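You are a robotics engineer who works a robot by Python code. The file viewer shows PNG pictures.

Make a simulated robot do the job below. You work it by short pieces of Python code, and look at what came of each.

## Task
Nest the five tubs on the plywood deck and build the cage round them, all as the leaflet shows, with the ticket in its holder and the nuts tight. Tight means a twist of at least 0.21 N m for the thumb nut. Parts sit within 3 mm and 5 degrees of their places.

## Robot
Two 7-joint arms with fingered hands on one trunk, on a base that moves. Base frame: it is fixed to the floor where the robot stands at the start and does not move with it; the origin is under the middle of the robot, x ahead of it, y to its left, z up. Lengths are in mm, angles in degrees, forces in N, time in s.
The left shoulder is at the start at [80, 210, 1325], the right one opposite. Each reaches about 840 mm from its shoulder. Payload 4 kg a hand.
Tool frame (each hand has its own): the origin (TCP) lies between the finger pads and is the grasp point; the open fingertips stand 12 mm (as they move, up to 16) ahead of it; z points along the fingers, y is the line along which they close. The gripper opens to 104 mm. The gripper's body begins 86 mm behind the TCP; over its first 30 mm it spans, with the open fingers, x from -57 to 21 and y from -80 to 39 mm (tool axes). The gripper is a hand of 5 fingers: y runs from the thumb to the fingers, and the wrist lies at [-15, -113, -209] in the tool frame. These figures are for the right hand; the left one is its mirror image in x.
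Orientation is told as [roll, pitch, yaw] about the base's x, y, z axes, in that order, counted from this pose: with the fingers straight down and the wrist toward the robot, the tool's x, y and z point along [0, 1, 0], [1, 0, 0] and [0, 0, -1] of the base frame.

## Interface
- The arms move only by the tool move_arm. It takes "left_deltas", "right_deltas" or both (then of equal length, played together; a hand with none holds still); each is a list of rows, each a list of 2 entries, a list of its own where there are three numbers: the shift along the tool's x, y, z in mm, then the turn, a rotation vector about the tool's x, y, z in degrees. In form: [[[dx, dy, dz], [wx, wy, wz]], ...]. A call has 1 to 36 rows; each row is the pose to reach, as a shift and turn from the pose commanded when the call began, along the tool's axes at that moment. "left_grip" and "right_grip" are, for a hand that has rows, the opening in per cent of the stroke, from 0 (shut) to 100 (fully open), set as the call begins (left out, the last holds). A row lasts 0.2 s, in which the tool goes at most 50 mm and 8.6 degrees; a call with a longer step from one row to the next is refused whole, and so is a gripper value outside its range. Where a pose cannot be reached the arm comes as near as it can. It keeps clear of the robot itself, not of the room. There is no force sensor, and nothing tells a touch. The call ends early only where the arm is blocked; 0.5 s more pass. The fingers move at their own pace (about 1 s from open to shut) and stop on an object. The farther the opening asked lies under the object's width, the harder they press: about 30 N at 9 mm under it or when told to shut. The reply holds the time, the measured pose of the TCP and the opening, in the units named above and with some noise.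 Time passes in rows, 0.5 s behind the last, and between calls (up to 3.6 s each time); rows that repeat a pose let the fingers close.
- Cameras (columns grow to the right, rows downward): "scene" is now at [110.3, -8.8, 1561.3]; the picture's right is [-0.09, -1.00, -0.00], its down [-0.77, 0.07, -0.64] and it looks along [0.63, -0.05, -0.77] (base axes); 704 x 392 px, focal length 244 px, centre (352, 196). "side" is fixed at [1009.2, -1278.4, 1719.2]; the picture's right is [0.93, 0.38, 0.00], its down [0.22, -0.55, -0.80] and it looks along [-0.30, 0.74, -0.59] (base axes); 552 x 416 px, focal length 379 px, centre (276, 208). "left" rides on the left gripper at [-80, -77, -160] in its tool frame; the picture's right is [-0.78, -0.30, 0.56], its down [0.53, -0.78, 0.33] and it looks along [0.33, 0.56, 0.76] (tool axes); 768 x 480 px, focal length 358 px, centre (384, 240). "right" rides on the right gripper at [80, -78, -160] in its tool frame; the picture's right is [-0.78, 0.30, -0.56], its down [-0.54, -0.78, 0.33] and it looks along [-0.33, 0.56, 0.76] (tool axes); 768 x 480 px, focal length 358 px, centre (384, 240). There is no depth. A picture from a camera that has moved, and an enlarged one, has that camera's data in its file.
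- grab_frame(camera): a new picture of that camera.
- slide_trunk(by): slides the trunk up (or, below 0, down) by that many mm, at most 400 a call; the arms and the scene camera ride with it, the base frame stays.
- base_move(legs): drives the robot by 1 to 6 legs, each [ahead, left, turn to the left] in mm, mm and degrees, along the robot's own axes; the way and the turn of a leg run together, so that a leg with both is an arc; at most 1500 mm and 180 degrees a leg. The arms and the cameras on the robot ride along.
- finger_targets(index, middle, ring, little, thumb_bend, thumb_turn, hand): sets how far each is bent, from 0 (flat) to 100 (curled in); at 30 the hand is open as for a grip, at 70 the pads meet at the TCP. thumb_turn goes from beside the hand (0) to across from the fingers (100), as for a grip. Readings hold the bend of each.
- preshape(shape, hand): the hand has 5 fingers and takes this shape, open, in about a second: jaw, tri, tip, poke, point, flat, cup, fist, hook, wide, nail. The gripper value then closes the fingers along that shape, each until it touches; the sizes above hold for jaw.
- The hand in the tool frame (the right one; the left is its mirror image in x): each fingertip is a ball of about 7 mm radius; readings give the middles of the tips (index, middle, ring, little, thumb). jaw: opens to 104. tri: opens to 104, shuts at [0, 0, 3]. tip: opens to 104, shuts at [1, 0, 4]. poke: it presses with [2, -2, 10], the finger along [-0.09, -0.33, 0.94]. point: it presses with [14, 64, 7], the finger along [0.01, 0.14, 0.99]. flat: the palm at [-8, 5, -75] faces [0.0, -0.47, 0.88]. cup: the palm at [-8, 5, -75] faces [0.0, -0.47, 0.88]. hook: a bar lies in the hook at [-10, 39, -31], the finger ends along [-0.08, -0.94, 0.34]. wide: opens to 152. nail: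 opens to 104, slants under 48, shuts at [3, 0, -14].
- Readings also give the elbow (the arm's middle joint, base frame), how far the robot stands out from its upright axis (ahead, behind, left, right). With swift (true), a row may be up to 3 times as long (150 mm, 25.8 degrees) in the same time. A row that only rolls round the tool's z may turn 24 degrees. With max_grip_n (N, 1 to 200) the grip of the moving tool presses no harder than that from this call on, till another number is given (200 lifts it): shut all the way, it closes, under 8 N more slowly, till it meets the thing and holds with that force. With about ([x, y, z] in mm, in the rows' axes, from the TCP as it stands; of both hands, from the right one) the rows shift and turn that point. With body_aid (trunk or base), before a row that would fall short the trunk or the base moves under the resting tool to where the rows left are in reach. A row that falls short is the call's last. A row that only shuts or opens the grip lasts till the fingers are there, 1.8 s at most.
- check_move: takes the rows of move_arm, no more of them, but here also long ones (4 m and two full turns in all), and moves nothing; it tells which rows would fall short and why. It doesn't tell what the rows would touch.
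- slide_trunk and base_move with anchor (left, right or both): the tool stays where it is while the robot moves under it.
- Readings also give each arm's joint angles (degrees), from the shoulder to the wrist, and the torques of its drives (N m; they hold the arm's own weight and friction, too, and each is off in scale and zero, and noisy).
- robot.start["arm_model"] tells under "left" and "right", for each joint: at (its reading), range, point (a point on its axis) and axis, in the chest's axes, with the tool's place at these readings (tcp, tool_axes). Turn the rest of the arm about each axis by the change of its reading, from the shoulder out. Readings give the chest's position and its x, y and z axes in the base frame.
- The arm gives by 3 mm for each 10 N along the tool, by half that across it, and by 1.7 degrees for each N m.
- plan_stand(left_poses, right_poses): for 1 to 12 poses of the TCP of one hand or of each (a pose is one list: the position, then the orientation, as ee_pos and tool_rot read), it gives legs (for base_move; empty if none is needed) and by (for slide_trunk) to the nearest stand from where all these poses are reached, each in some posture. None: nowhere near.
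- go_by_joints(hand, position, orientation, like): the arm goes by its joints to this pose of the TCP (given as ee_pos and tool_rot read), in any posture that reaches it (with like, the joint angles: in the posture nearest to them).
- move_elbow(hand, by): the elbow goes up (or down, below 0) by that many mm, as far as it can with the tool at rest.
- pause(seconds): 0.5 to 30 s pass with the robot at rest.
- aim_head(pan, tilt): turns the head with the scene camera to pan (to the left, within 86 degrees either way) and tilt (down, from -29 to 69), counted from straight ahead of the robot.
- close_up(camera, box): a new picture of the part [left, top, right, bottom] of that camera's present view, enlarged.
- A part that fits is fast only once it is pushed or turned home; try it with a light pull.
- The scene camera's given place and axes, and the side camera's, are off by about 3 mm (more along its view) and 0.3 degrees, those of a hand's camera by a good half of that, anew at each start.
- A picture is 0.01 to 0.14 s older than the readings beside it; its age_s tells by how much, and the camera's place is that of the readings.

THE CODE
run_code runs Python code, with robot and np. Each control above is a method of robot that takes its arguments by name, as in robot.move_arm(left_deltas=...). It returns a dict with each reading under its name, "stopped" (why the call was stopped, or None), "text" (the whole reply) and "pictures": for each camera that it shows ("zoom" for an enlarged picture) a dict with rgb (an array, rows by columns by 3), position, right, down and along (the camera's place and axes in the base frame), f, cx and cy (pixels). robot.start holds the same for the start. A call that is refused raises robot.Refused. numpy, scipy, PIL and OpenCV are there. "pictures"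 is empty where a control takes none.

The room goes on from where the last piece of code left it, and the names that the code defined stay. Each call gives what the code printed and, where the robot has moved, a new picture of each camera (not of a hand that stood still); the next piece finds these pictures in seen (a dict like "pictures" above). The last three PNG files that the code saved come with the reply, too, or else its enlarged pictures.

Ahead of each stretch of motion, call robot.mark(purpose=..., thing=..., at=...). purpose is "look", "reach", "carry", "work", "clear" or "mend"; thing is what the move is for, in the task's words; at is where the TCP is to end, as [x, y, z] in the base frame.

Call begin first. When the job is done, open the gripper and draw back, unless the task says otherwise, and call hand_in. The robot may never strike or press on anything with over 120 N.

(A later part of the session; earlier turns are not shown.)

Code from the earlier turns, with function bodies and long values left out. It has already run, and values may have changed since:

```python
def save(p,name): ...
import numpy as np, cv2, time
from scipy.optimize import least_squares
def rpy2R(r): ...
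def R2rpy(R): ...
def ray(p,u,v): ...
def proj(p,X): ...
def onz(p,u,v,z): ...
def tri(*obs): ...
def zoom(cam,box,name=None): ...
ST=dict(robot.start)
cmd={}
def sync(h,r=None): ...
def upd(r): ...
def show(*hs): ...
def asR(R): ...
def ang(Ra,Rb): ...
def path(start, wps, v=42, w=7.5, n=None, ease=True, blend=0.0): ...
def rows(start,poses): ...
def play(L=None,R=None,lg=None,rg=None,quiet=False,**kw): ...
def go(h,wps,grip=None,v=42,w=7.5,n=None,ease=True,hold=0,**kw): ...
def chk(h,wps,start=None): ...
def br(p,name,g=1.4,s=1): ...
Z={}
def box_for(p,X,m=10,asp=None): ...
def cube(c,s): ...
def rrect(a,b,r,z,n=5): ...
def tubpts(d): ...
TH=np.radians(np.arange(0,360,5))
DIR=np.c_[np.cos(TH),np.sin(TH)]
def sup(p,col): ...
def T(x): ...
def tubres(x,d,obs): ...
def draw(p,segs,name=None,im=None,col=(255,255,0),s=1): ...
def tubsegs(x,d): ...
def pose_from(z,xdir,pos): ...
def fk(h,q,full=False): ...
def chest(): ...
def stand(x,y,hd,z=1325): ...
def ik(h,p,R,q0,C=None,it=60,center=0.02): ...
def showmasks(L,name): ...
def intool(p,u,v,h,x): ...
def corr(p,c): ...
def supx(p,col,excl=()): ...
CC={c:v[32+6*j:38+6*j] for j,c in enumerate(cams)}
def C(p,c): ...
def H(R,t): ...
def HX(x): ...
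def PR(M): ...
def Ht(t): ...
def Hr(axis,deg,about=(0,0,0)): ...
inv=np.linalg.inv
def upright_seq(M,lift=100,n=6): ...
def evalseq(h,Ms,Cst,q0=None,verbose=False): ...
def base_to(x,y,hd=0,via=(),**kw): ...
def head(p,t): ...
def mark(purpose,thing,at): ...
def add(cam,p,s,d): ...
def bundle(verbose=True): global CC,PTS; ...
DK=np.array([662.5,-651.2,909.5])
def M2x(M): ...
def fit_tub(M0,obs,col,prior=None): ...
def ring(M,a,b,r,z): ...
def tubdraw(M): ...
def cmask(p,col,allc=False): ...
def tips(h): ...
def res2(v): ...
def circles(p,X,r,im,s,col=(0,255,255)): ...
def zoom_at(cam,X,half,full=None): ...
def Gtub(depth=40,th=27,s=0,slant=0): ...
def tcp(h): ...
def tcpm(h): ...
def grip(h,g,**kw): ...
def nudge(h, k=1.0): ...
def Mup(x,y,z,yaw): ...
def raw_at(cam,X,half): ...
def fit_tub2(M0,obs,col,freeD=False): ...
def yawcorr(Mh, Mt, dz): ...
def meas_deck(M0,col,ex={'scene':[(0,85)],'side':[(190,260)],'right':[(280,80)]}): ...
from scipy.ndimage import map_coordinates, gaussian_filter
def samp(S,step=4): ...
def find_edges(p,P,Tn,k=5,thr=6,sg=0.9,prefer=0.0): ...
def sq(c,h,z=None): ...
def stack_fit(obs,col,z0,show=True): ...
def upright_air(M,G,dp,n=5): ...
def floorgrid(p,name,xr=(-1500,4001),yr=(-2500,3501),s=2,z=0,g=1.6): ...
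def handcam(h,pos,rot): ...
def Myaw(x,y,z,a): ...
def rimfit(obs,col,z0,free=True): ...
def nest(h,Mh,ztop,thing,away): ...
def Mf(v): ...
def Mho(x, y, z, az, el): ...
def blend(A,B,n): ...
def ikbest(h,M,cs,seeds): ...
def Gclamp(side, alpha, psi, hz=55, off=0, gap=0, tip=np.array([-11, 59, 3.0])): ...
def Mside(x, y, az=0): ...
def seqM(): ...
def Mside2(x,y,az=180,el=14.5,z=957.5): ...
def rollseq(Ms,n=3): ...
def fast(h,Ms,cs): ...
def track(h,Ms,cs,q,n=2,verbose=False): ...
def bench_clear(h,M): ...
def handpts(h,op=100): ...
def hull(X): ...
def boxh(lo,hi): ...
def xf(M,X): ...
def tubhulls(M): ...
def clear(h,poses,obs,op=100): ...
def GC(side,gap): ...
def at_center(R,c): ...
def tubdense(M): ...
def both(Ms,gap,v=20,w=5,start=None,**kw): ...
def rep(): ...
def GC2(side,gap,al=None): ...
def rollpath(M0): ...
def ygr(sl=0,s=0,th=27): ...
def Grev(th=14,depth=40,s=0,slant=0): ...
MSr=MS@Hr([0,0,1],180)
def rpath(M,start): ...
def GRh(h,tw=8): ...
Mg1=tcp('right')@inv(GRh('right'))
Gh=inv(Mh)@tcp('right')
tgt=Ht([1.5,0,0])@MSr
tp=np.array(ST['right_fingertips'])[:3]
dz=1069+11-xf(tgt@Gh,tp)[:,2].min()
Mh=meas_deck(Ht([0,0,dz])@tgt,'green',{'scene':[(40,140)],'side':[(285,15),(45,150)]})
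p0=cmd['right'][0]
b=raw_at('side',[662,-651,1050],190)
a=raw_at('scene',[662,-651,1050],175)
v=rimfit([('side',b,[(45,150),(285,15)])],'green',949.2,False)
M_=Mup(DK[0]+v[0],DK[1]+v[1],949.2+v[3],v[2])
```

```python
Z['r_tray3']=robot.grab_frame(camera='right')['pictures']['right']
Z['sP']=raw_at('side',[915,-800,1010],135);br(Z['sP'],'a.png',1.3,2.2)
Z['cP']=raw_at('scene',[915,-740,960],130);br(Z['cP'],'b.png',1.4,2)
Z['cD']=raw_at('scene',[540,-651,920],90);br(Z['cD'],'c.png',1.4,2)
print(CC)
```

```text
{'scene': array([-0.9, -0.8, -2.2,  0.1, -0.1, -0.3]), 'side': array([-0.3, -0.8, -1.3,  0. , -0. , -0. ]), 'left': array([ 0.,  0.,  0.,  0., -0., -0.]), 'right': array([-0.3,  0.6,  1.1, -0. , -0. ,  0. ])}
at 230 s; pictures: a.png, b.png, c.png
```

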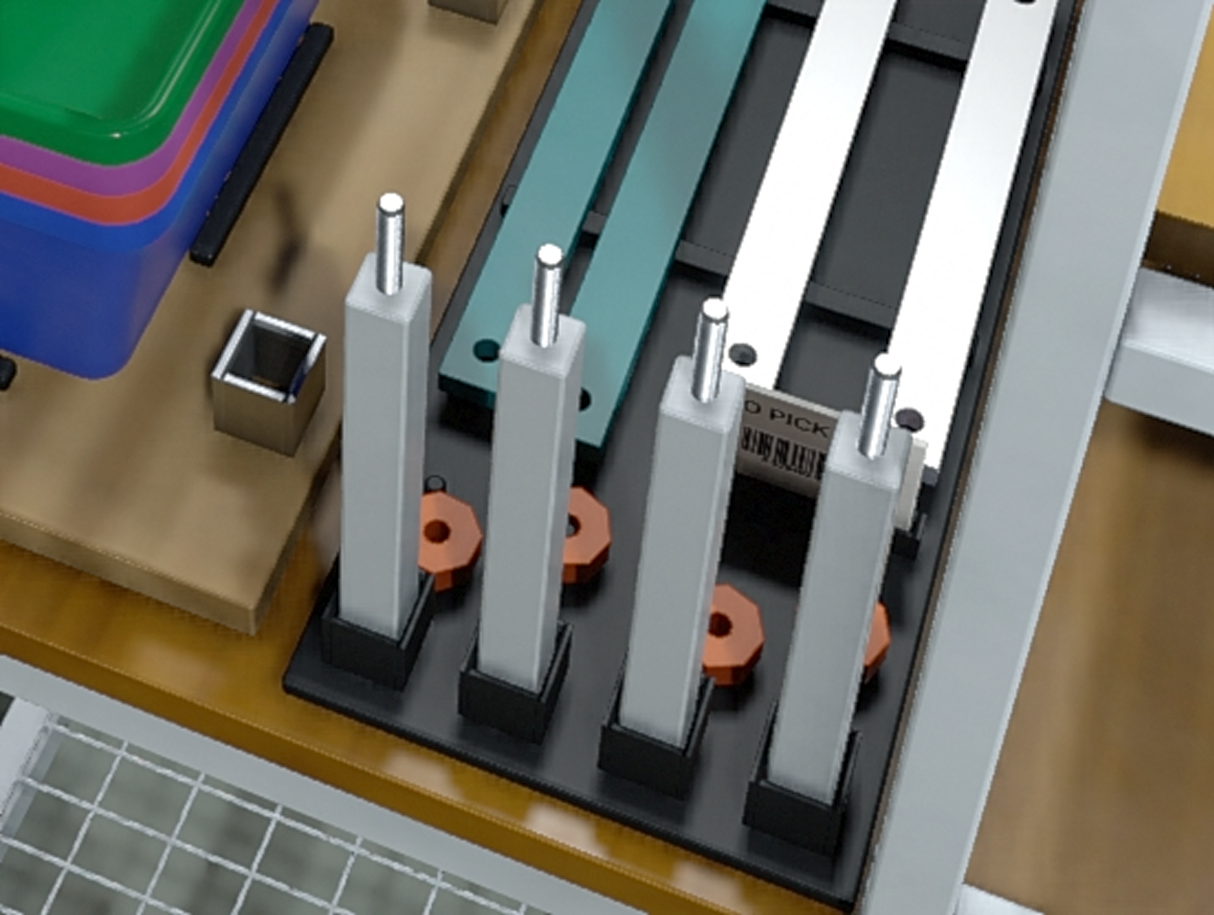

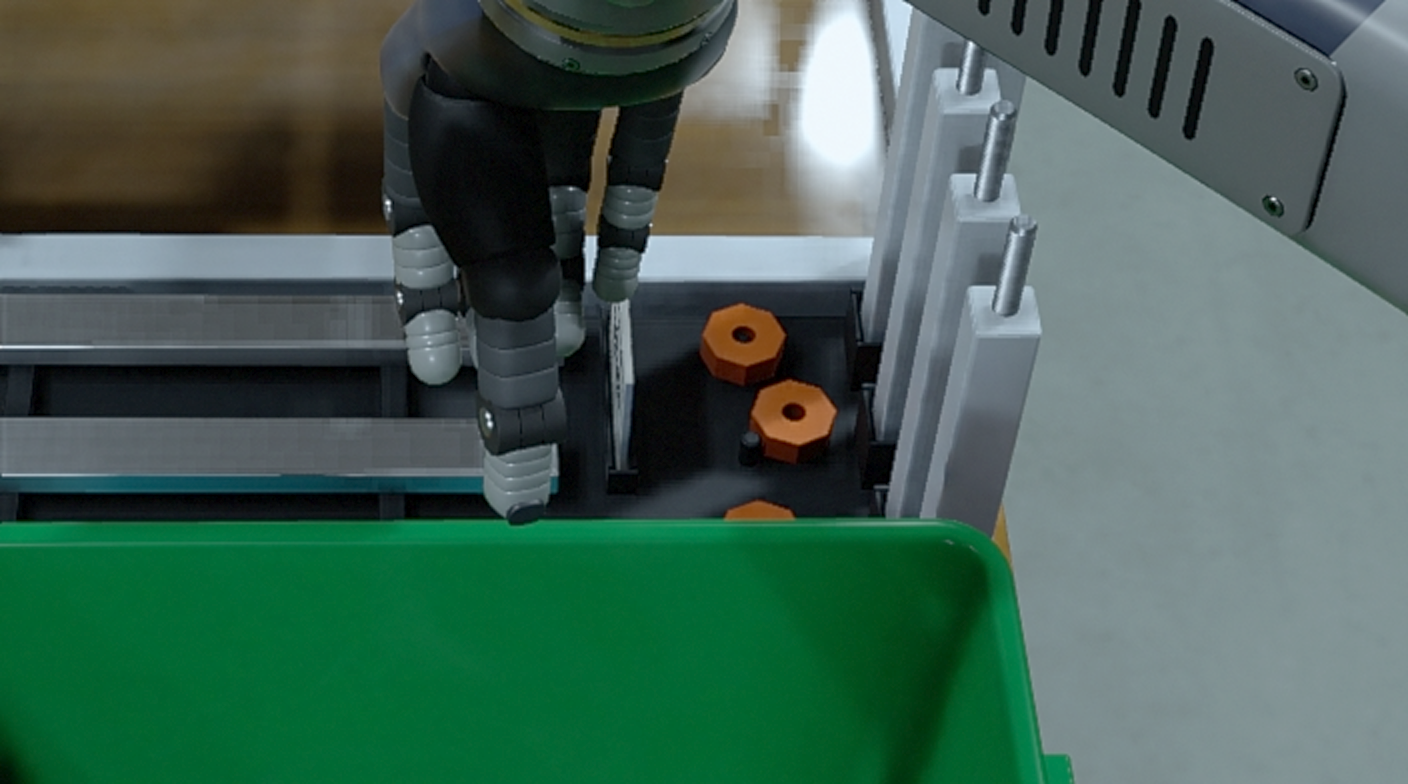

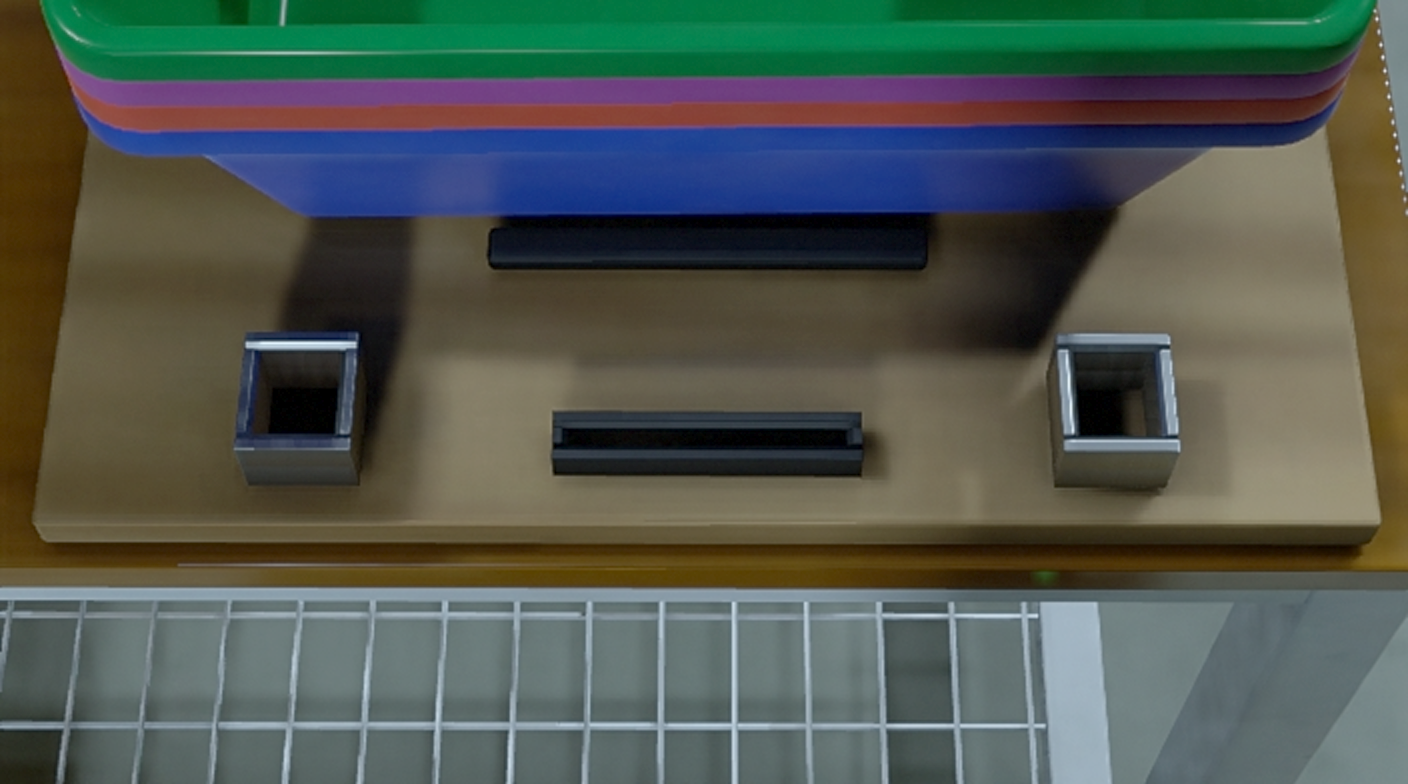

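```python
My1=tcp('left')@inv(GRh('left'))
Mh=meas_deck(My1,'yellow',{'scene':[],'side':[(270,30)]})
Gy=inv(Mh)@tcp('left');print(Gy[:3,3])
tgt=Ht([0.8,0,0])@MSr
WL=[PR(Ht([-10,150,212])@tgt@Gy),PR(Ht([0,20,208])@tgt@Gy),PR(Ht([0,0,195])@tgt@Gy)]
WR=[(np.array([690,-800,1185.]),None),(np.array([560,-960,1200.]),[0,0,0])]
psL=path(cmd['left'],WL,v=33);psR=path(cmd['right'],WR,v=42)
psR+= [psR[-1]]*(len(psL)-len(psR))
HY=lambda p:tubhulls(H(p[1],p[0])@inv(Gy))
posts=[boxh([x-10,-823,891],[x+10,-803,1110]) for x in(847,893,939,985)]
stack=tubhulls(Mup(DK[0],DK[1],949.2,0))
print(len(psL),[float(clear('right',[r],{'y':HY(l)},op=60)['y'][0]) for r,l in zip(psR,psL)])
print(clear('right',psR,{'p':posts,'s':stack},op=60),clear('left',psL,{'p':posts,'s':stack},op=0))
print([round(tubdense(H(R,p)@inv(Gy))[:,2].min()) for p,R in psL])
chk('left',WL);chk('right',WR)
```

```text
fit yellow [ 630.8 -259.1 1116.5] euler [ -0.2   0.6 179.4] median 0.46 camshift [-0.2 -5.1  0.1 -1.3  0.2  0.2] 
[ -7.  -86.6  91. ]
13 [149.1, 149.8, 150.5, 151.2, 148.8, 145.2, 141.3, 137.4, 140.1, 126.2, 100.9, 87.8, 95.0]
{'p': (np.float64(53.8), 1, 13), 's': (np.float64(45.5), 0, 13)} {'p': (np.float64(124.0), 12, 13), 's': (np.float64(102.9), 12, 13)}
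[1116, 1117, 1118, 1120, 1121, 1122, 1123, 1124, 1123, 1122, 1121, 1114, 1107]
left hand would fall short: row 3 (row 3: the arm would meet the other arm; short by 18.0 mm and 0.0 degrees; the last pose is in reach with the trunk moved by -250.0 mm; with body_aid the robot looks for a place from which the rows are in reach)
left fingertips at the last pose, as now bent (base frame): [[751.0, -664.0, 1193.0], [752.0, -646.0, 1194.0], [753.0, -630.0, 1198.0], [763.0, -616.0, 1208.0], [742.0, -657.0, 1200.0]]
every row is in reach
right fingertips at the last pose, as now bent (base frame): [[596.0, -953.0, 1195.0], [597.0, -970.0, 1195.0], [597.0, -986.0, 1199.0], [599.0, -1002.0, 1211.0], [520.0, -959.0, 1196.0]]
at 230 s; pictures: scene, side, a.png, b.png
```

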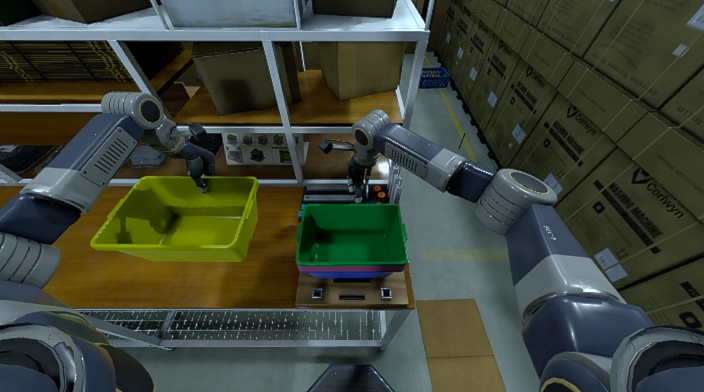

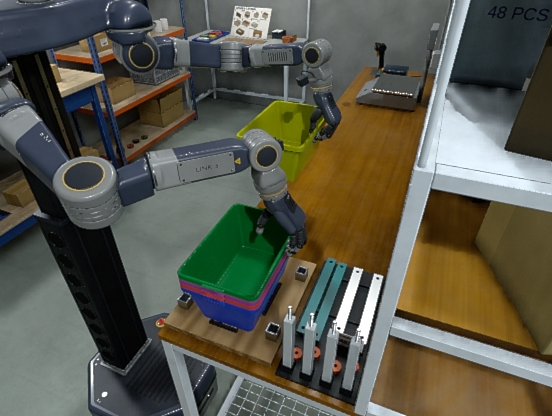

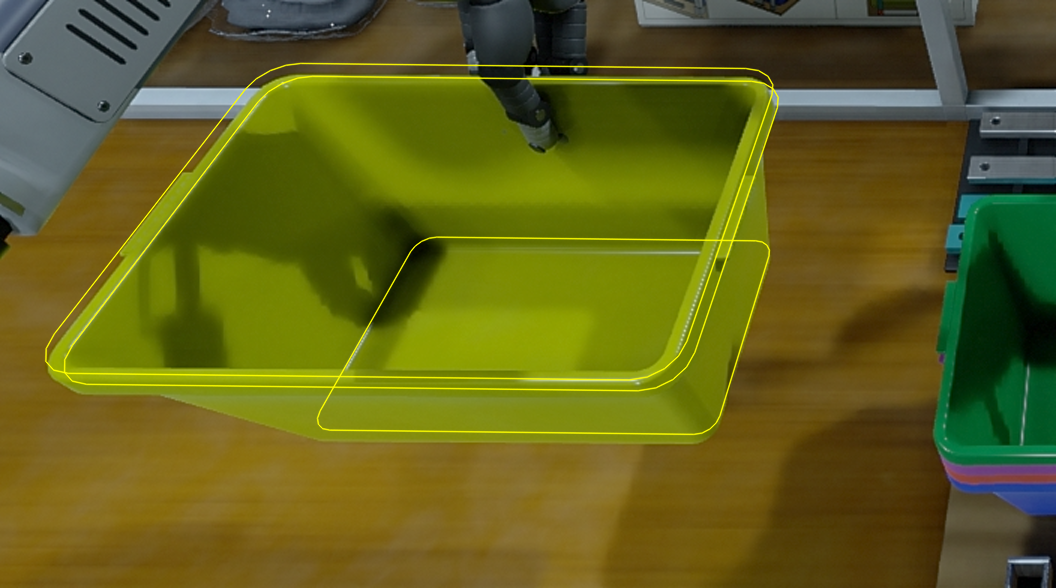

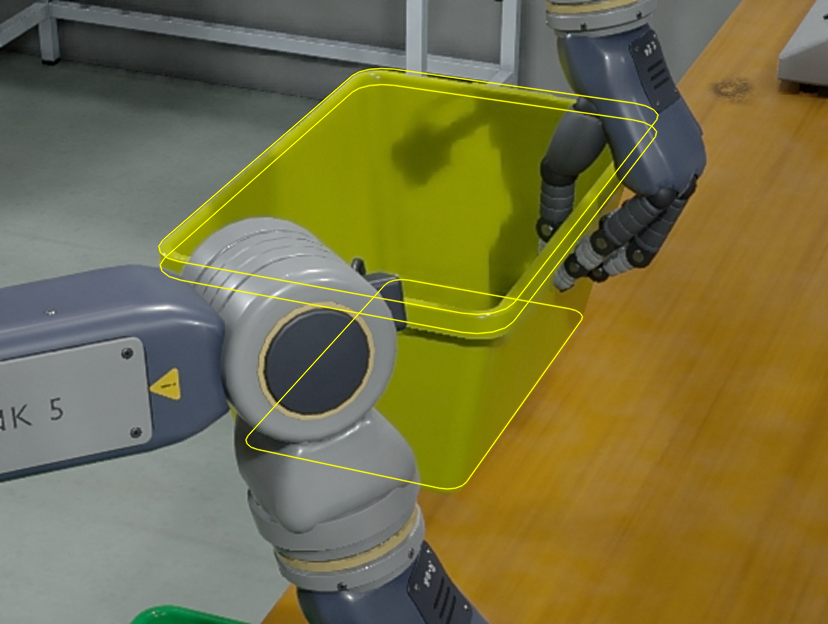

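```python
r=robot.check_move(left_deltas=rows(cmd['left'],psL),right_deltas=rows(cmd['right'],psR));print(r['text'][:300])
if 'short' not in r['text']:
    mark('carry','yellow tub',(Ht([0,0,90])@tgt@Gy)[:3,3])
    play(L=psL,R=psR);rep()
    Mh=meas_deck(tcp('left')@inv(Gy),'yellow',{'scene':[],'side':[(285,15)]})
```

```text
every row is in reach
left fingertips at the last pose, as now bent (base frame): [[751.0, -664.0, 1193.0], [752.0, -646.0, 1194.0], [753.0, -630.0, 1198.0], [763.0, -616.0, 1208.0], [742.0, -657.0, 1200.0]]
right fingertips at the last pose, as now bent (base frame): [[596.0, -953.0, 1195.0], [597.
left pos [749.7, -659.9, 1198.9] rot [-1.9, 24.6, -8.5] w 0.1 | cmd [ 748.9 -657.7 1198. ] [-2.  24.7 -8.5] q [4.4, 80.9, -77.3, 53.5, 68.3, -83.9, 40.3] elbow [546.5, -399.5, 1408.3]
right pos [560.1, -960.2, 1200.0] rot [0.2, 0.1, -0.2] w 62.5 | cmd [ 560. -960. 1200.] [-0.  0.  0.] q [97.3, 64.8, -92.4, 127.8, 50.8, -70.5, 29.4] elbow [196.0, -1126.3, 1333.4]
left [70.0, 71.0, 72.0, 72.0, 69.0, 100.0] [[-6.4, 2.7, 4.2], [11.0, 2.4, 3.4], [28.1, -0.3, 0.0]] defl [-2.1  0.7 -1.3]
right [47.0, 46.0, 47.0, 47.0, 46.0, 99.0] [[6.1, 36.9, 4.1], [-11.0, 38.1, 3.6], [-26.8, 38.3, 0.0]] defl [-0.2  0.1  0. ]
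fit yellow [ 658.7 -648.5 1101. ] euler [  1.4  -0.7 178.5] median 0.31 camshift [ 0.2  0.3 -0.5  1.7  0.1  0.1]
at 234 s; pictures: scene, right, left, side, a.png, b.png
```

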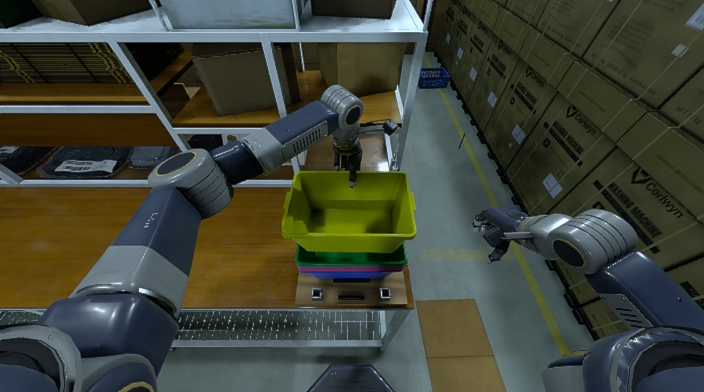

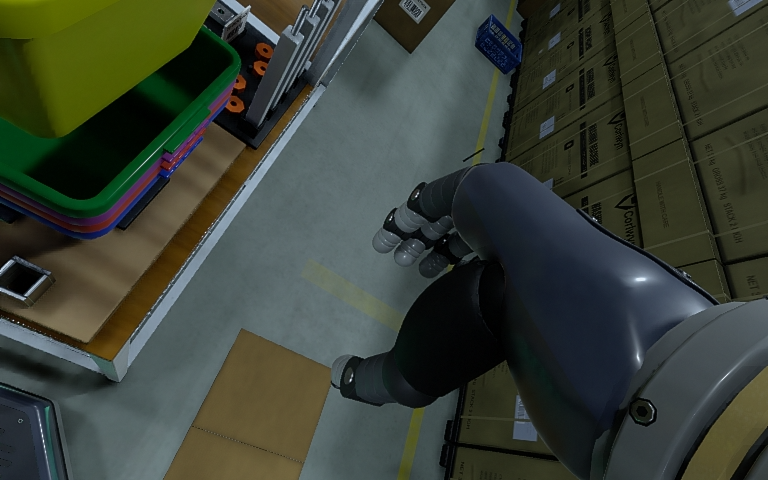

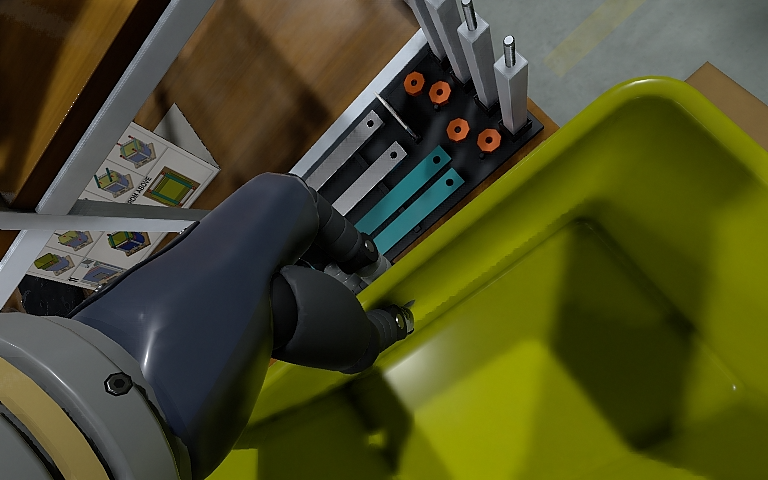

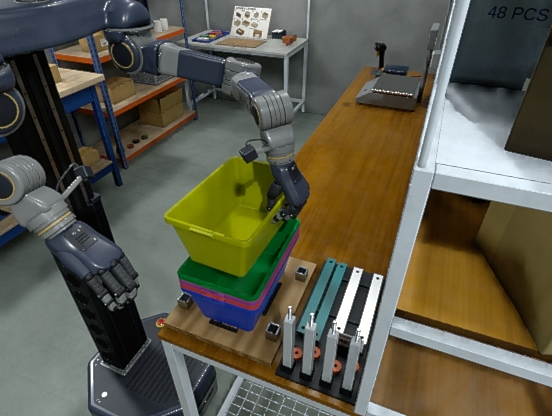

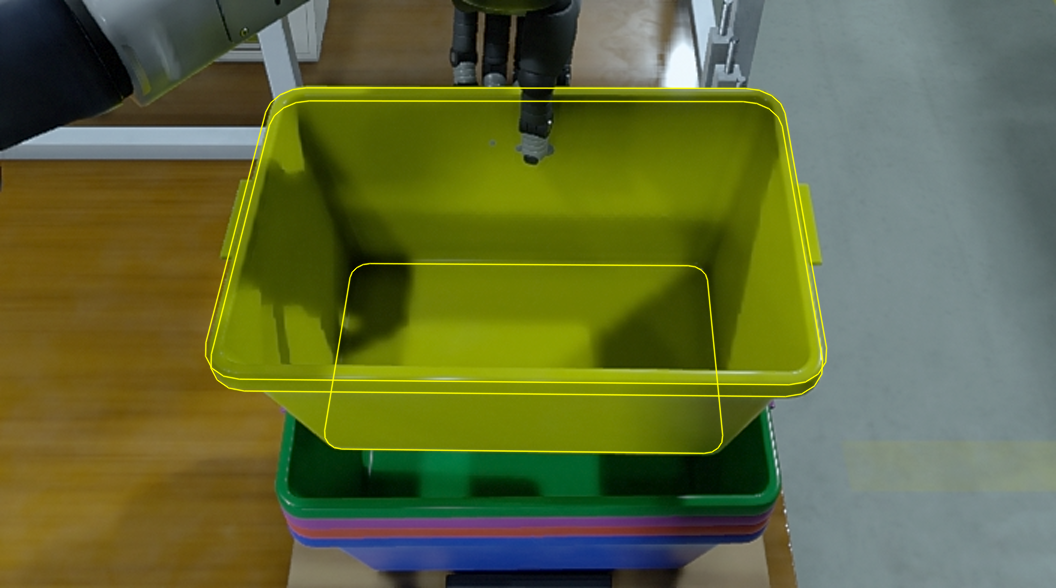

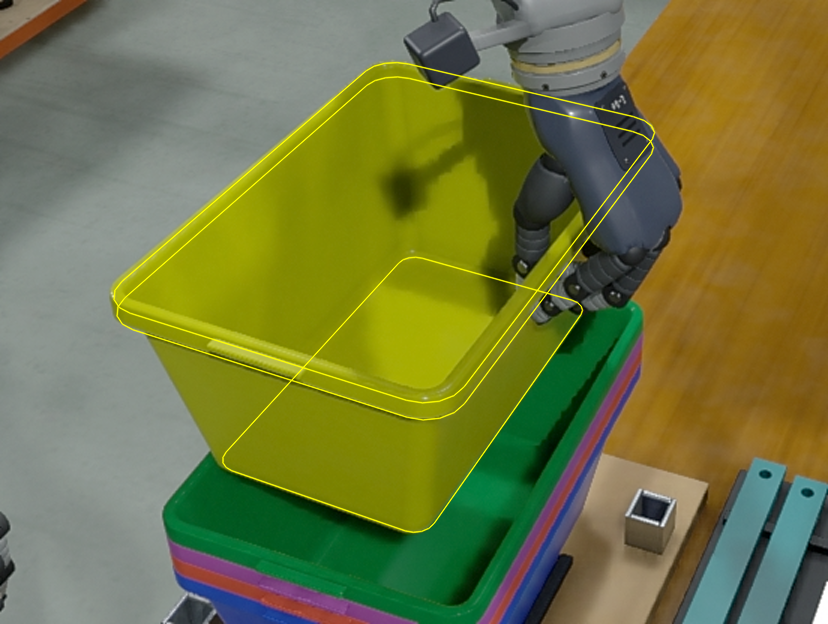

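```python
Z['l_tray2']=robot.grab_frame(camera='left')['pictures']['left'];Z['l_tray2z']=zoom('left',[290,0,610,200])
Z['r_end']=zoom('right',[0,0,512,320])
Gy=inv(Mh)@tcp('left');print(Gy[:3,3])
tgt=Ht([0.8,0.3,0])@MSr
tp=np.array(ST['left_fingertips'])[:3]
dz=1081.3+11-xf(tgt@Gy,tp)[:,2].min();print(dz)
go('left',[PR(Ht([0,0,160])@tgt@Gy),PR(Ht([0,0,dz+25])@tgt@Gy),PR(Ht([0,0,dz])@tgt@Gy)],v=26,w=3);rep()
Mh=meas_deck(Ht([0,0,dz])@tgt,'yellow',{'scene':[(40,140)],'side':[(285,15),(45,150)]})
Z['l_tray3']=robot.grab_frame(camera='left')['pictures']['left'];Z['l_tray3z']=zoom('left',[290,0,610,200]);br(Z['l_tray3z'],'c.png',1.3,1.5)
```

```text
[ -9.2 -89.1  97.9]
87.27101715148308
left pos [751.6, -660.5, 1097.4] rot [-0.2, 24.3, -6.2] w 0.1 | cmd [ 751.4 -659.6 1097.2] [-0.4 24.1 -6.4] q [1.6, 72.4, -81.9, 47.2, 63.4, -73.8, 41.2] elbow [538.4, -412.1, 1363.9]
left [70.0, 71.0, 72.0, 72.0, 69.0, 100.0] [[-6.4, 2.7, 4.2], [11.0, 2.4, 3.4], [28.1, -0.3, 0.0]] defl [-0.9  0.2 -0.3]
right [47.0, 46.0, 47.0, 47.0, 46.0, 99.0] [[6.1, 36.9, 4.1], [-11.0, 38.1, 3.6], [-26.8, 38.3, 0.0]] defl [-0.5  0.1  0.2]
fit yellow [ 662.4 -650.4  999.9] euler [  0.1  -0.1 179.7] median 0.34 camshift [-0.2  0.6 -0.4  0.7  0.2 -0.3]
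at 235 s; pictures: scene, left, side, a.png, b.png, c.png
```

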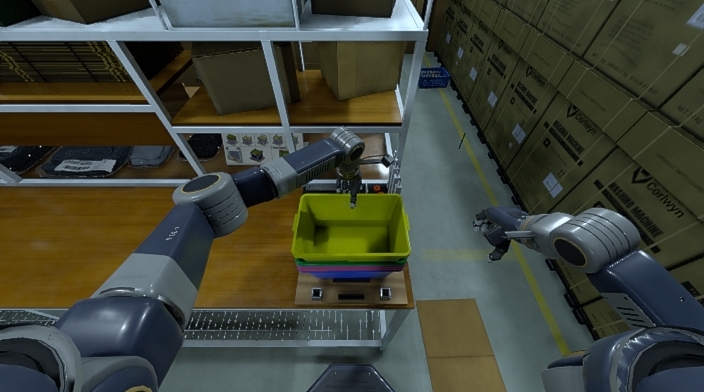

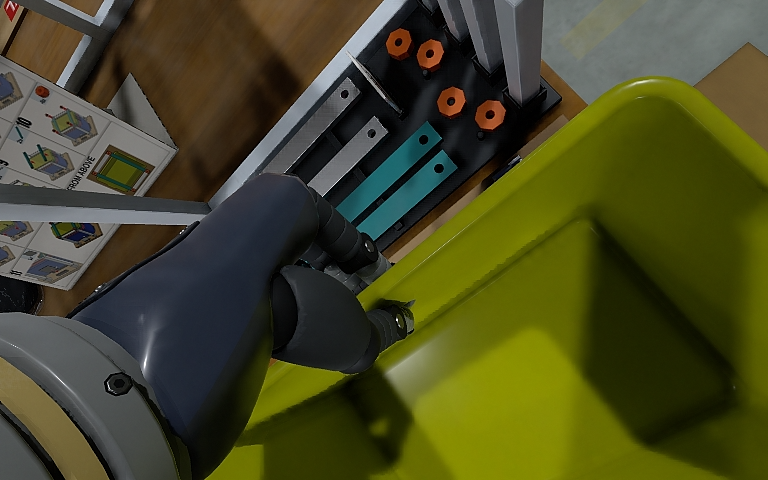

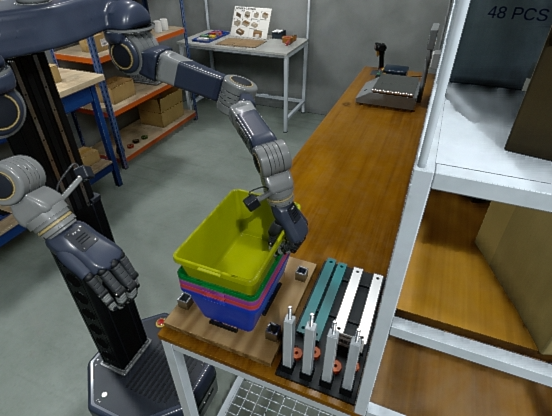

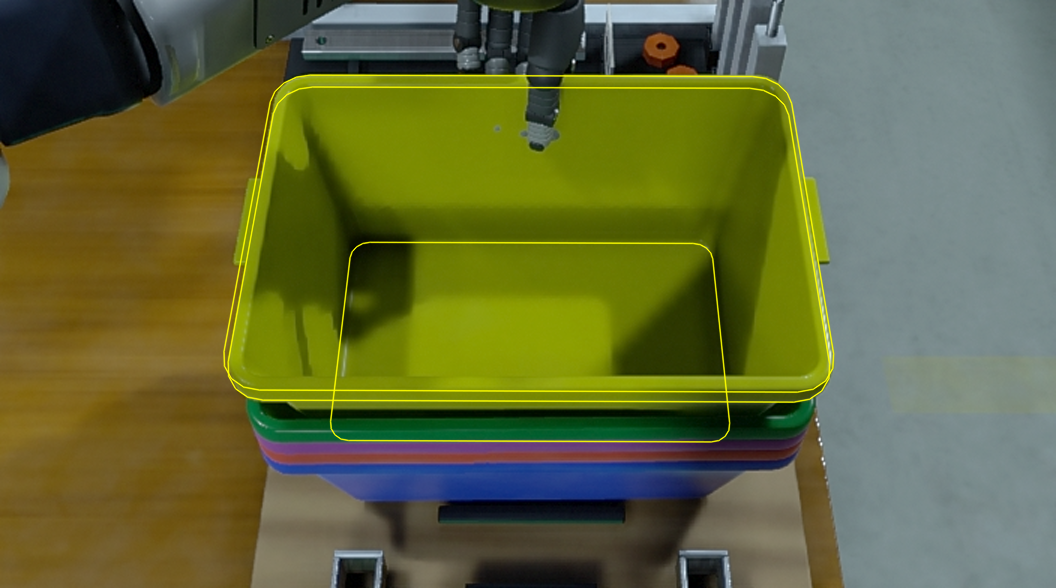

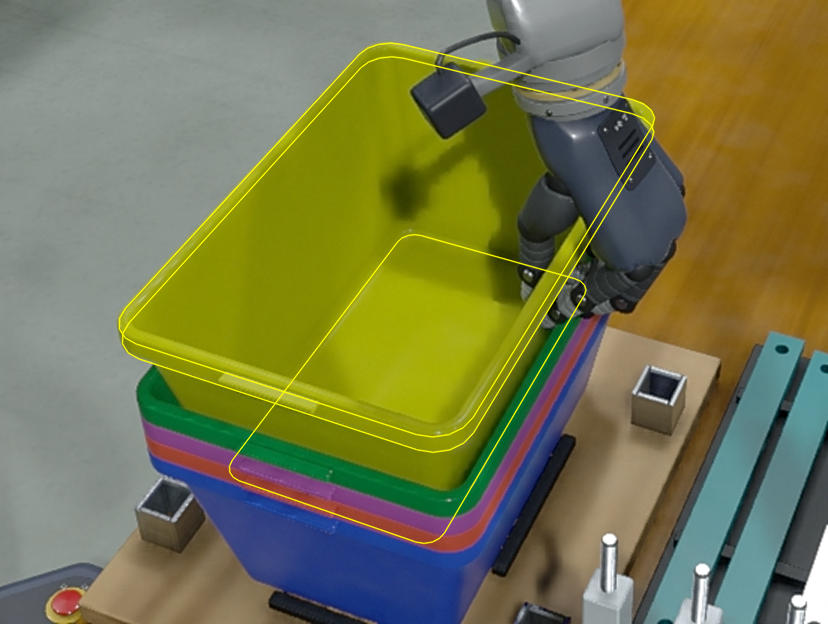

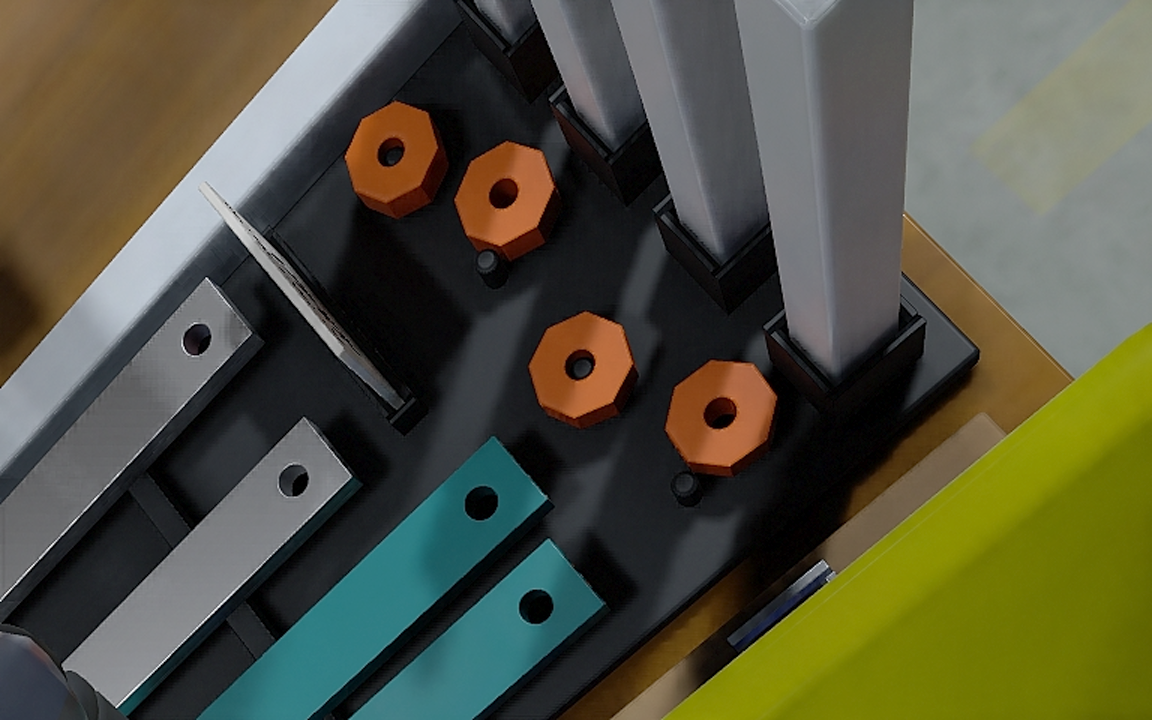

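```python
mark('clear','yellow tub',[756,-660,1135])
grip('left',6.5,quiet=True)
p0=cmd['left'][0]
go('left',[(p0+[0,0,1],None),(p0+[2,0,3],None)],grip=40,n=3,ease=False,quiet=True)
go('left',[(p0+[4,0,38],None)],v=20);rep()
Z['k_side']=raw_at('side',[662,-651,1000],200);Z['k_scene']=raw_at('scene',[620,-651,1010],175);Z['k_right']=zoom('right',[0,0,512,320]);Z['k_left']=robot.grab_frame(camera='left')['pictures']['left']
br(Z['k_side'],'a.png',1.3,2.2);br(Z['k_scene'],'b.png',1.3,2);br(Z['k_right'],'c.png',1.4,1.8)
```

```text
left pos [756.2, -659.4, 1136.0] rot [-0.2, 24.3, -6.1] w 60.8 | cmd [ 755.4 -659.6 1135.2] [-0.4 24.1 -6.4] q [2.0, 76.0, -80.7, 48.3, 65.2, -77.5, 40.9] elbow [543.5, -413.5, 1381.8]
left [47.0, 46.0, 47.0, 46.0, 48.0, 99.0] [[-5.2, 36.7, 3.9], [10.6, 37.8, 3.9], [27.8, 37.8, 0.1]] defl [ 0.3  0.4 -1.1]
right [47.0, 46.0, 47.0, 47.0, 46.0, 99.0] [[6.1, 36.9, 4.1], [-11.0, 38.1, 3.6], [-26.8, 38.3, 0.0]] defl [-0.5 -0.3  0.1]
at 239 s; pictures: scene, left, side, a.png, b.png, c.png
```

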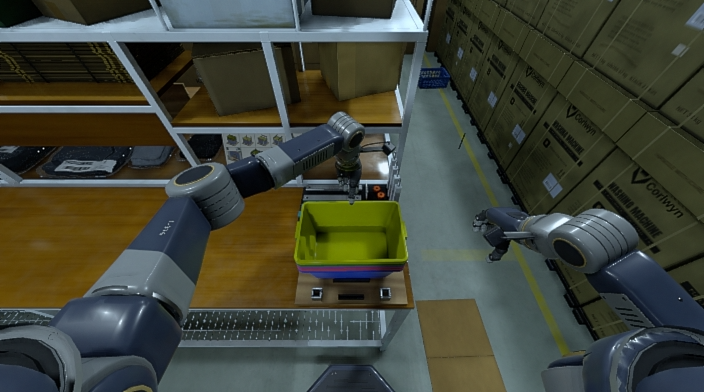

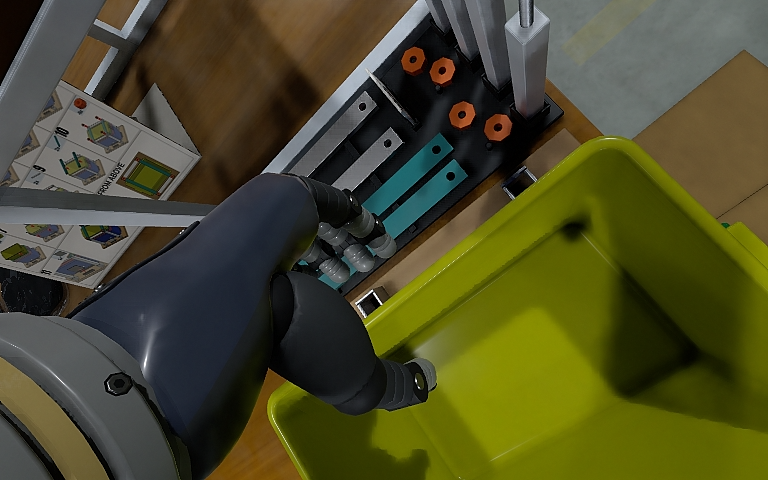

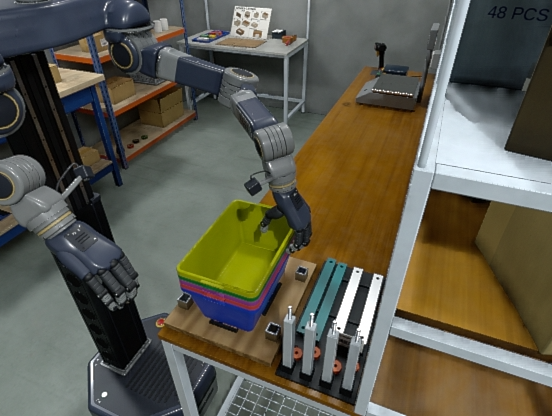

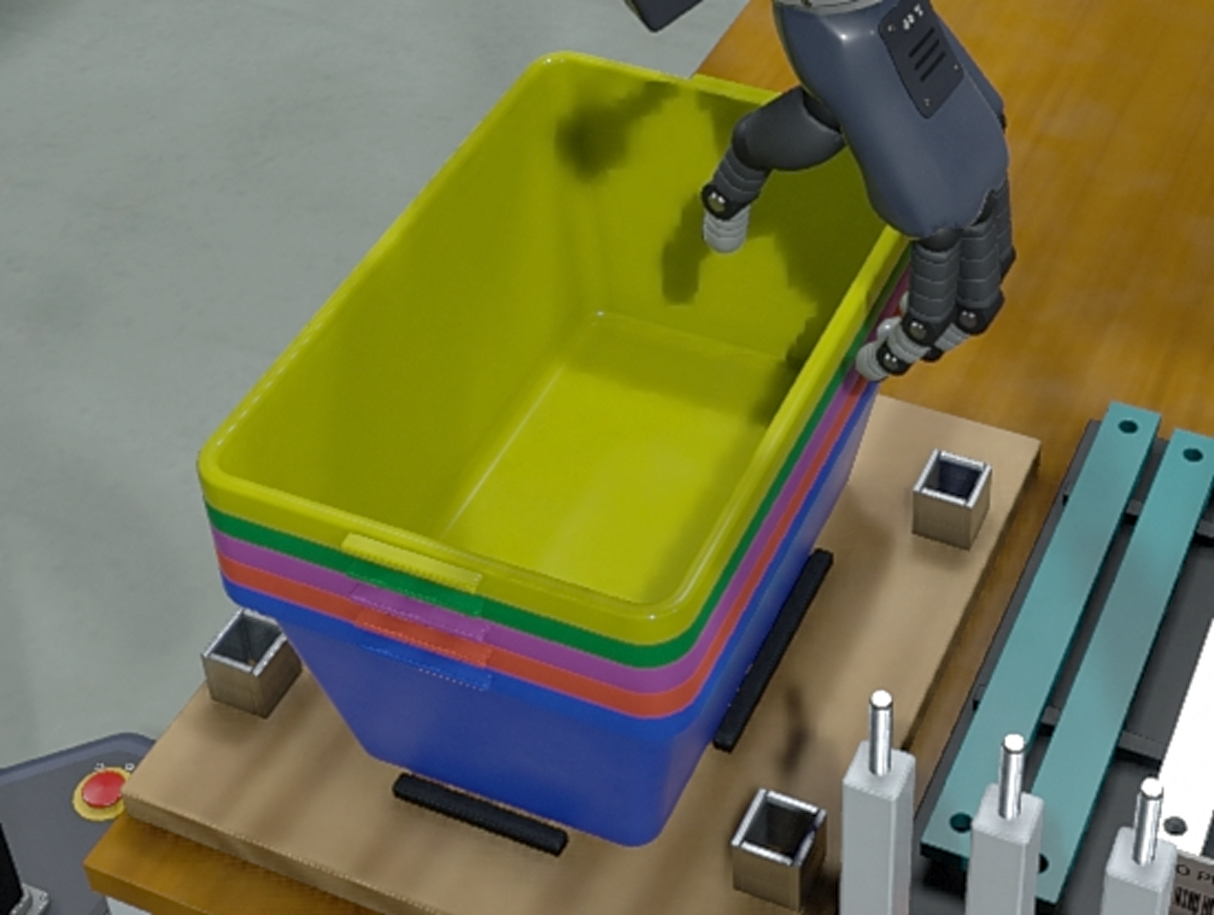

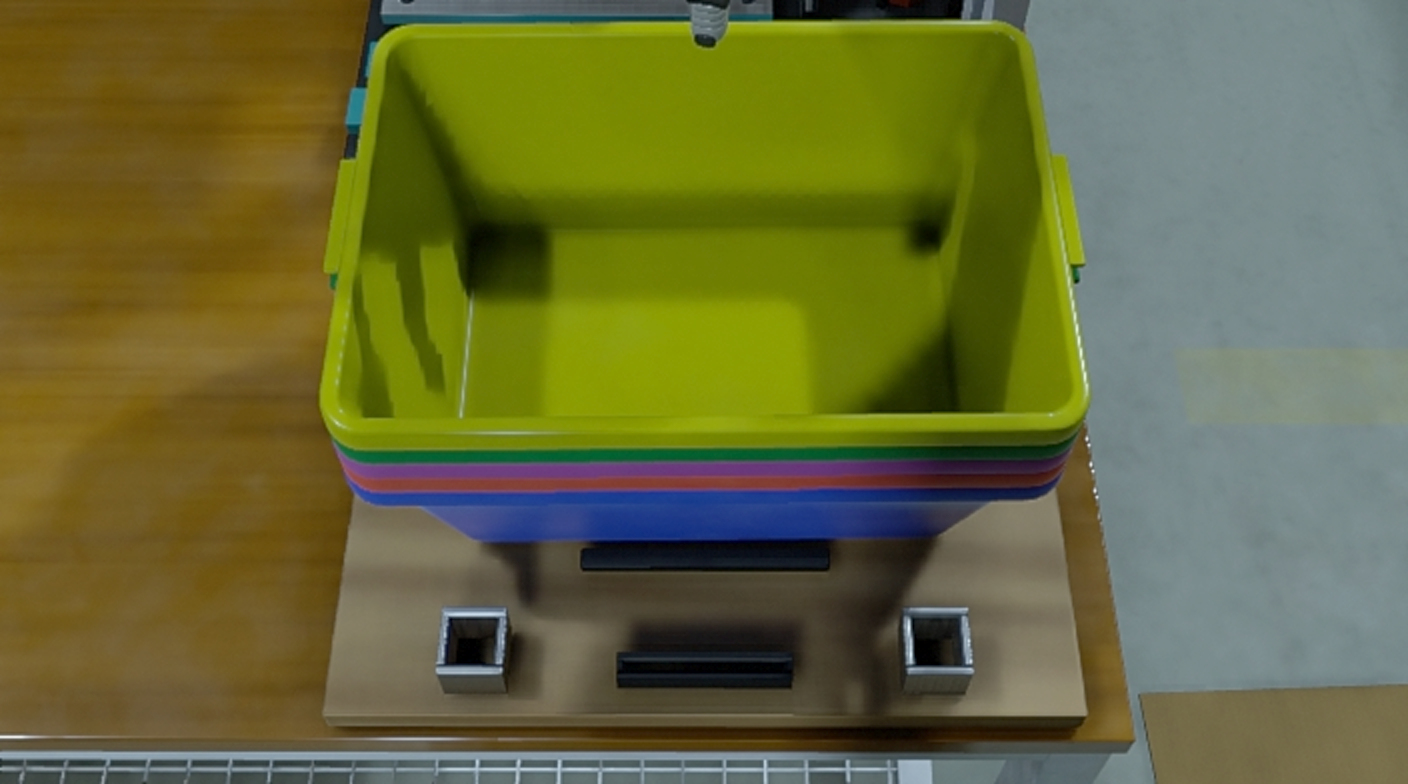

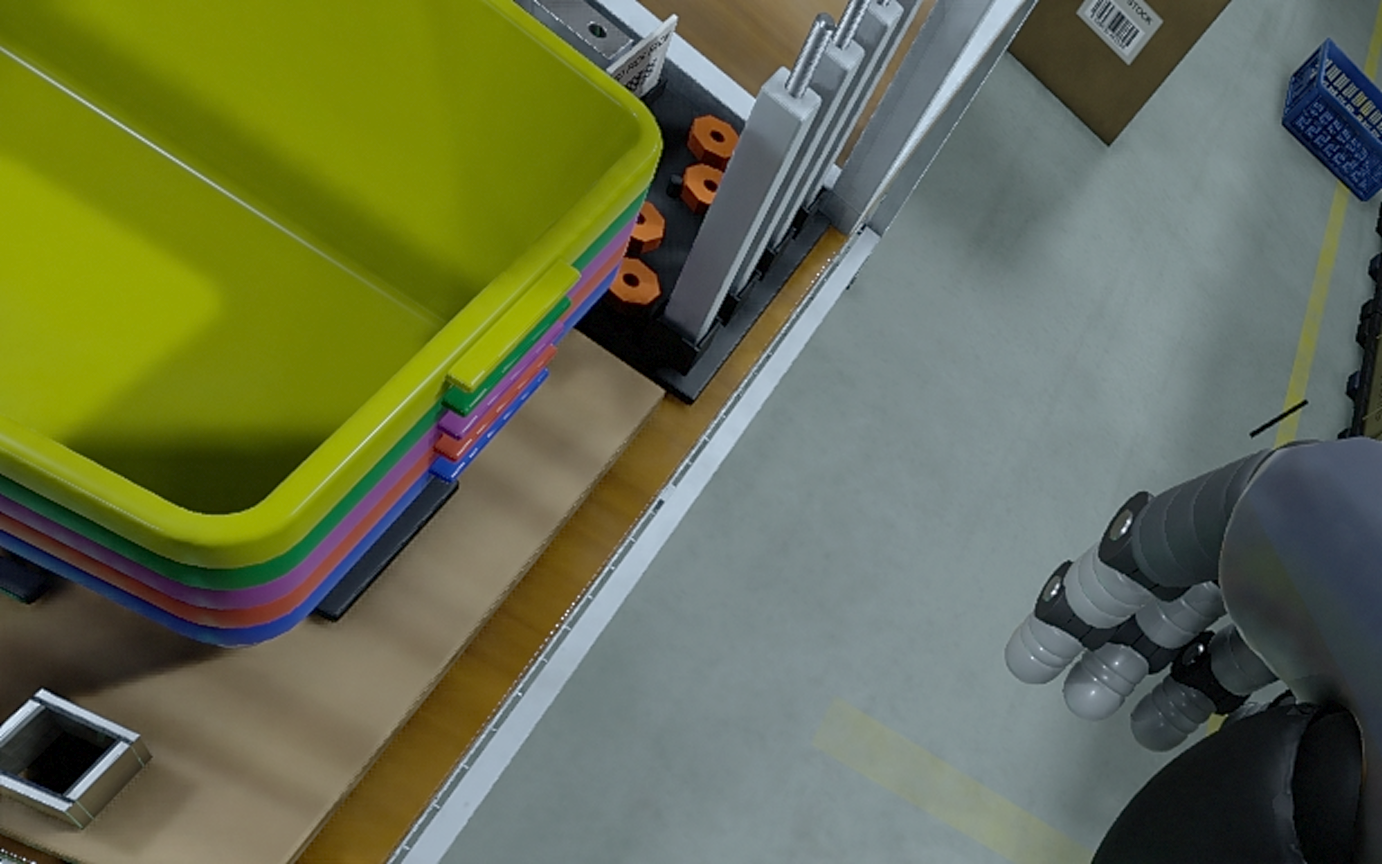

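```python
def efit(model,x0,sig,pics,csig=(1.5,1.5,2,.1,.1,.15),ks=(7,4,3,2),step=3,thr=5,verbose=True,prefer=0.5):
    # model(x,i)-> polylines for picture i ; each picture gets 6 nuisance parameters
    x0=np.array(x0,float);sig=np.array(sig,float);n=len(x0);m=len(pics);cs_=np.array([csig]*m if np.ndim(csig)==1 else csig,float)
    v=np.zeros(n+6*m)
    def un(v): return x0+v[:n]*sig,[corr(p,v[n+6*i:n+6*i+6]*cs_[i]) for i,p in enumerate(pics)]
    for p in pics:
        if '_g' not in p: p['_g']=gaussian_filter(255*(p['rgb']/255.)**(1/1.4),(.9,.9,0))
    ns=[[[max(1,int(np.linalg.norm(b-a)/step)) for a,b in zip(S[:-1],S[1:])] for S in map(np.array,model(x0,i))] for i in range(m)]
    def pts(x,i):
        P=[];Tn=[]
        for S,nn in zip(model(x,i),ns[i]):
            S=np.array(S,float)
            for a,b,k in zip(S[:-1],S[1:],nn):
                t=(np.arange(k)+.5)/k;P.append(a+(b-a)*t[:,None]);Tn.append(np.tile((b-a)/(np.linalg.norm(b-a)+1e-9),(k,1)))
        return np.vstack(P),np.vstack(Tn)
    for k in ks:
        x,pp=un(v);E=[]
        for i,p in enumerate(pp):
            P,Tn=pts(x,i);e,nr,ok=find_edges(p,P,Tn,k=k,thr=thr,prefer=prefer);E.append((e[ok],nr[ok],ok))
        def res(v):
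            x,pp=un(v);o=[]
            for i,p in enumerate(pp):
                e,nr,ok=E[i];o.append(((proj(p,pts(x,i)[0][ok])-e)*nr).sum(1)/.7)
            r=np.concatenate(o);r=np.sign(r)*np.sqrt(2*np.log1p(r*r/2))
            return np.r_[r*.5,v]
        f=least_squares(res,v,max_nfev=25);v=f.x
    x,pp=un(v)
    try: sd=np.sqrt(np.diag(np.linalg.inv(f.jac.T@f.jac)))[:n]*sig
    except: sd=None
    if verbose: print('n',[int(e[2].sum()) for e in E],'of',[len(e[2]) for e in E],'med px %.2f'%(np.median(abs(f.fun[:-len(v)]))*1.4),'cam',np.round((v[n:].reshape(m,6)*cs_),2).tolist())
    return x,pp,sd
def seg(a,b): return np.array([a,b],float)
def arc(cx,cy,r,a0,a1,z,n=6): t=np.radians(np.linspace(a0,a1,n));return np.c_[cx+r*np.cos(t),cy+r*np.sin(t),np.full(n,z)]
SK={'NL':(-1,1),'NR':(-1,-1),'FL':(1,1),'FR':(1,-1)}
def stackmodel(x,i):
    cam=('side','scene','right','left')[i];out=[];hb,ha,r,sz,so=x[20:25]
    for n in {'side':('NR','FR','FL'),'scene':('NL','NR'),'right':('NR',),'left':()}[cam]:
        s=SK[n];S=sq([DK[0]+s[0]*126.2,DK[1]+s[1]*105.3,sz],so)
        out.append(S[1:4] if (cam=='side' and n=='NR') else S)
    dz=909.5
    if cam in('side','right'): out.append(seg([DK[0]-140,DK[1]-x[26],dz],[DK[0]+(90 if cam=='side' else 140),DK[1]-x[26],dz]))
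    if cam=='side': out+=[seg([DK[0]+x[25],DK[1]-20,dz],[DK[0]+x[25],DK[1]+150,dz]),seg([DK[0]+85,DK[1]+x[26],dz],[DK[0]+145,DK[1]+x[26],dz])]
    if cam=='scene': out+=[seg([DK[0]-145,DK[1]+s*x[26],dz],[DK[0]-45,DK[1]+s*x[26],dz]) for s in(1,-1)]
    for k in range(5):
        dx,dy,yw,z=x[4*k:4*k+4];M=Ht([DK[0]+dx,DK[1]+dy,z])@Hr([0,0,1],yw);L=[]
        if cam=='side': L=[seg([-hb+r,-ha,0],[-35,-ha,0]),np.vstack([[35,-ha,0],arc(hb-r,-ha+r,r,-90,0,0),[hb,10,0]])]
        if cam=='scene': L=[np.vstack([arc(-hb+r,ha-r,r,120,180,0,4),arc(-hb+r,-ha+r,r,180,240,0,4)])]
        if cam=='right': L=[np.vstack([[-hb,-50,0],arc(-hb+r,-ha+r,r,180,270,0),[-50,-ha,0]])]
        out+=[xf(M,S) for S in L]
        if k==4:
            zt=x[27];L=[]
            if cam=='side': L=[np.vstack([arc(-hb+r,ha-r,r,90,180,zt),[-hb,-ha+r,zt]]),seg([-hb+r,ha,zt],[40,ha,zt])]
            if cam=='scene': L=[np.vstack([[hb,20,zt],arc(hb-r,ha-r,r,0,90,zt),[35,ha,zt]]),np.vstack([[hb,-20,zt],arc(hb-r,-ha+r,r,0,-90,zt),[35,-ha,zt]]),seg([-30,ha,zt],[-80,ha,zt]),seg([-30,-ha,zt],[-80,-ha,zt])]
            if cam=='right': L=[np.vstack([[hb,-70,zt],arc(hb-r,-ha+r,r,0,-70,zt)])]
            out+=[xf(M,S) for S in L]
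    return out
x0=np.r_[np.concatenate([[0.5,1,0.5,1033+12.4*k] for k in range(5)]),102.6,153.8,21,939.8,14.3,150,170,10]
pics=[C(Z['k_side'],'side'),C(Z['k_scene'],'scene'),C(Z['k_right'],'right')]
print(onz(pics[0],1040/2.2,437/2.2,909.5)-[*DK,0],onz(pics[0],123/2.2,795/2.2,909.5)-[*DK,0])
for p,n,i in zip(pics,'abc',range(3)): draw(p,stackmodel(x0,i),n+'.png',s=2)
```

```text
Traceback (most recent call last):
  File "code114", line 60, in <module>
    print(onz(pics[0],1040/2.2,437/2.2,909.5)-[*DK,0],onz(pics[0],123/2.2,795/2.2,909.5)-[*DK,0])
          ~~~~~~~~~~~~~~~~~~~~~~~~~~~~~~~~~~~^~~~~~~~
ValueError: operands could not be broadcast together with shapes (3,) (4,)
at 239 s; pictures: none, as the robot has not moved
```

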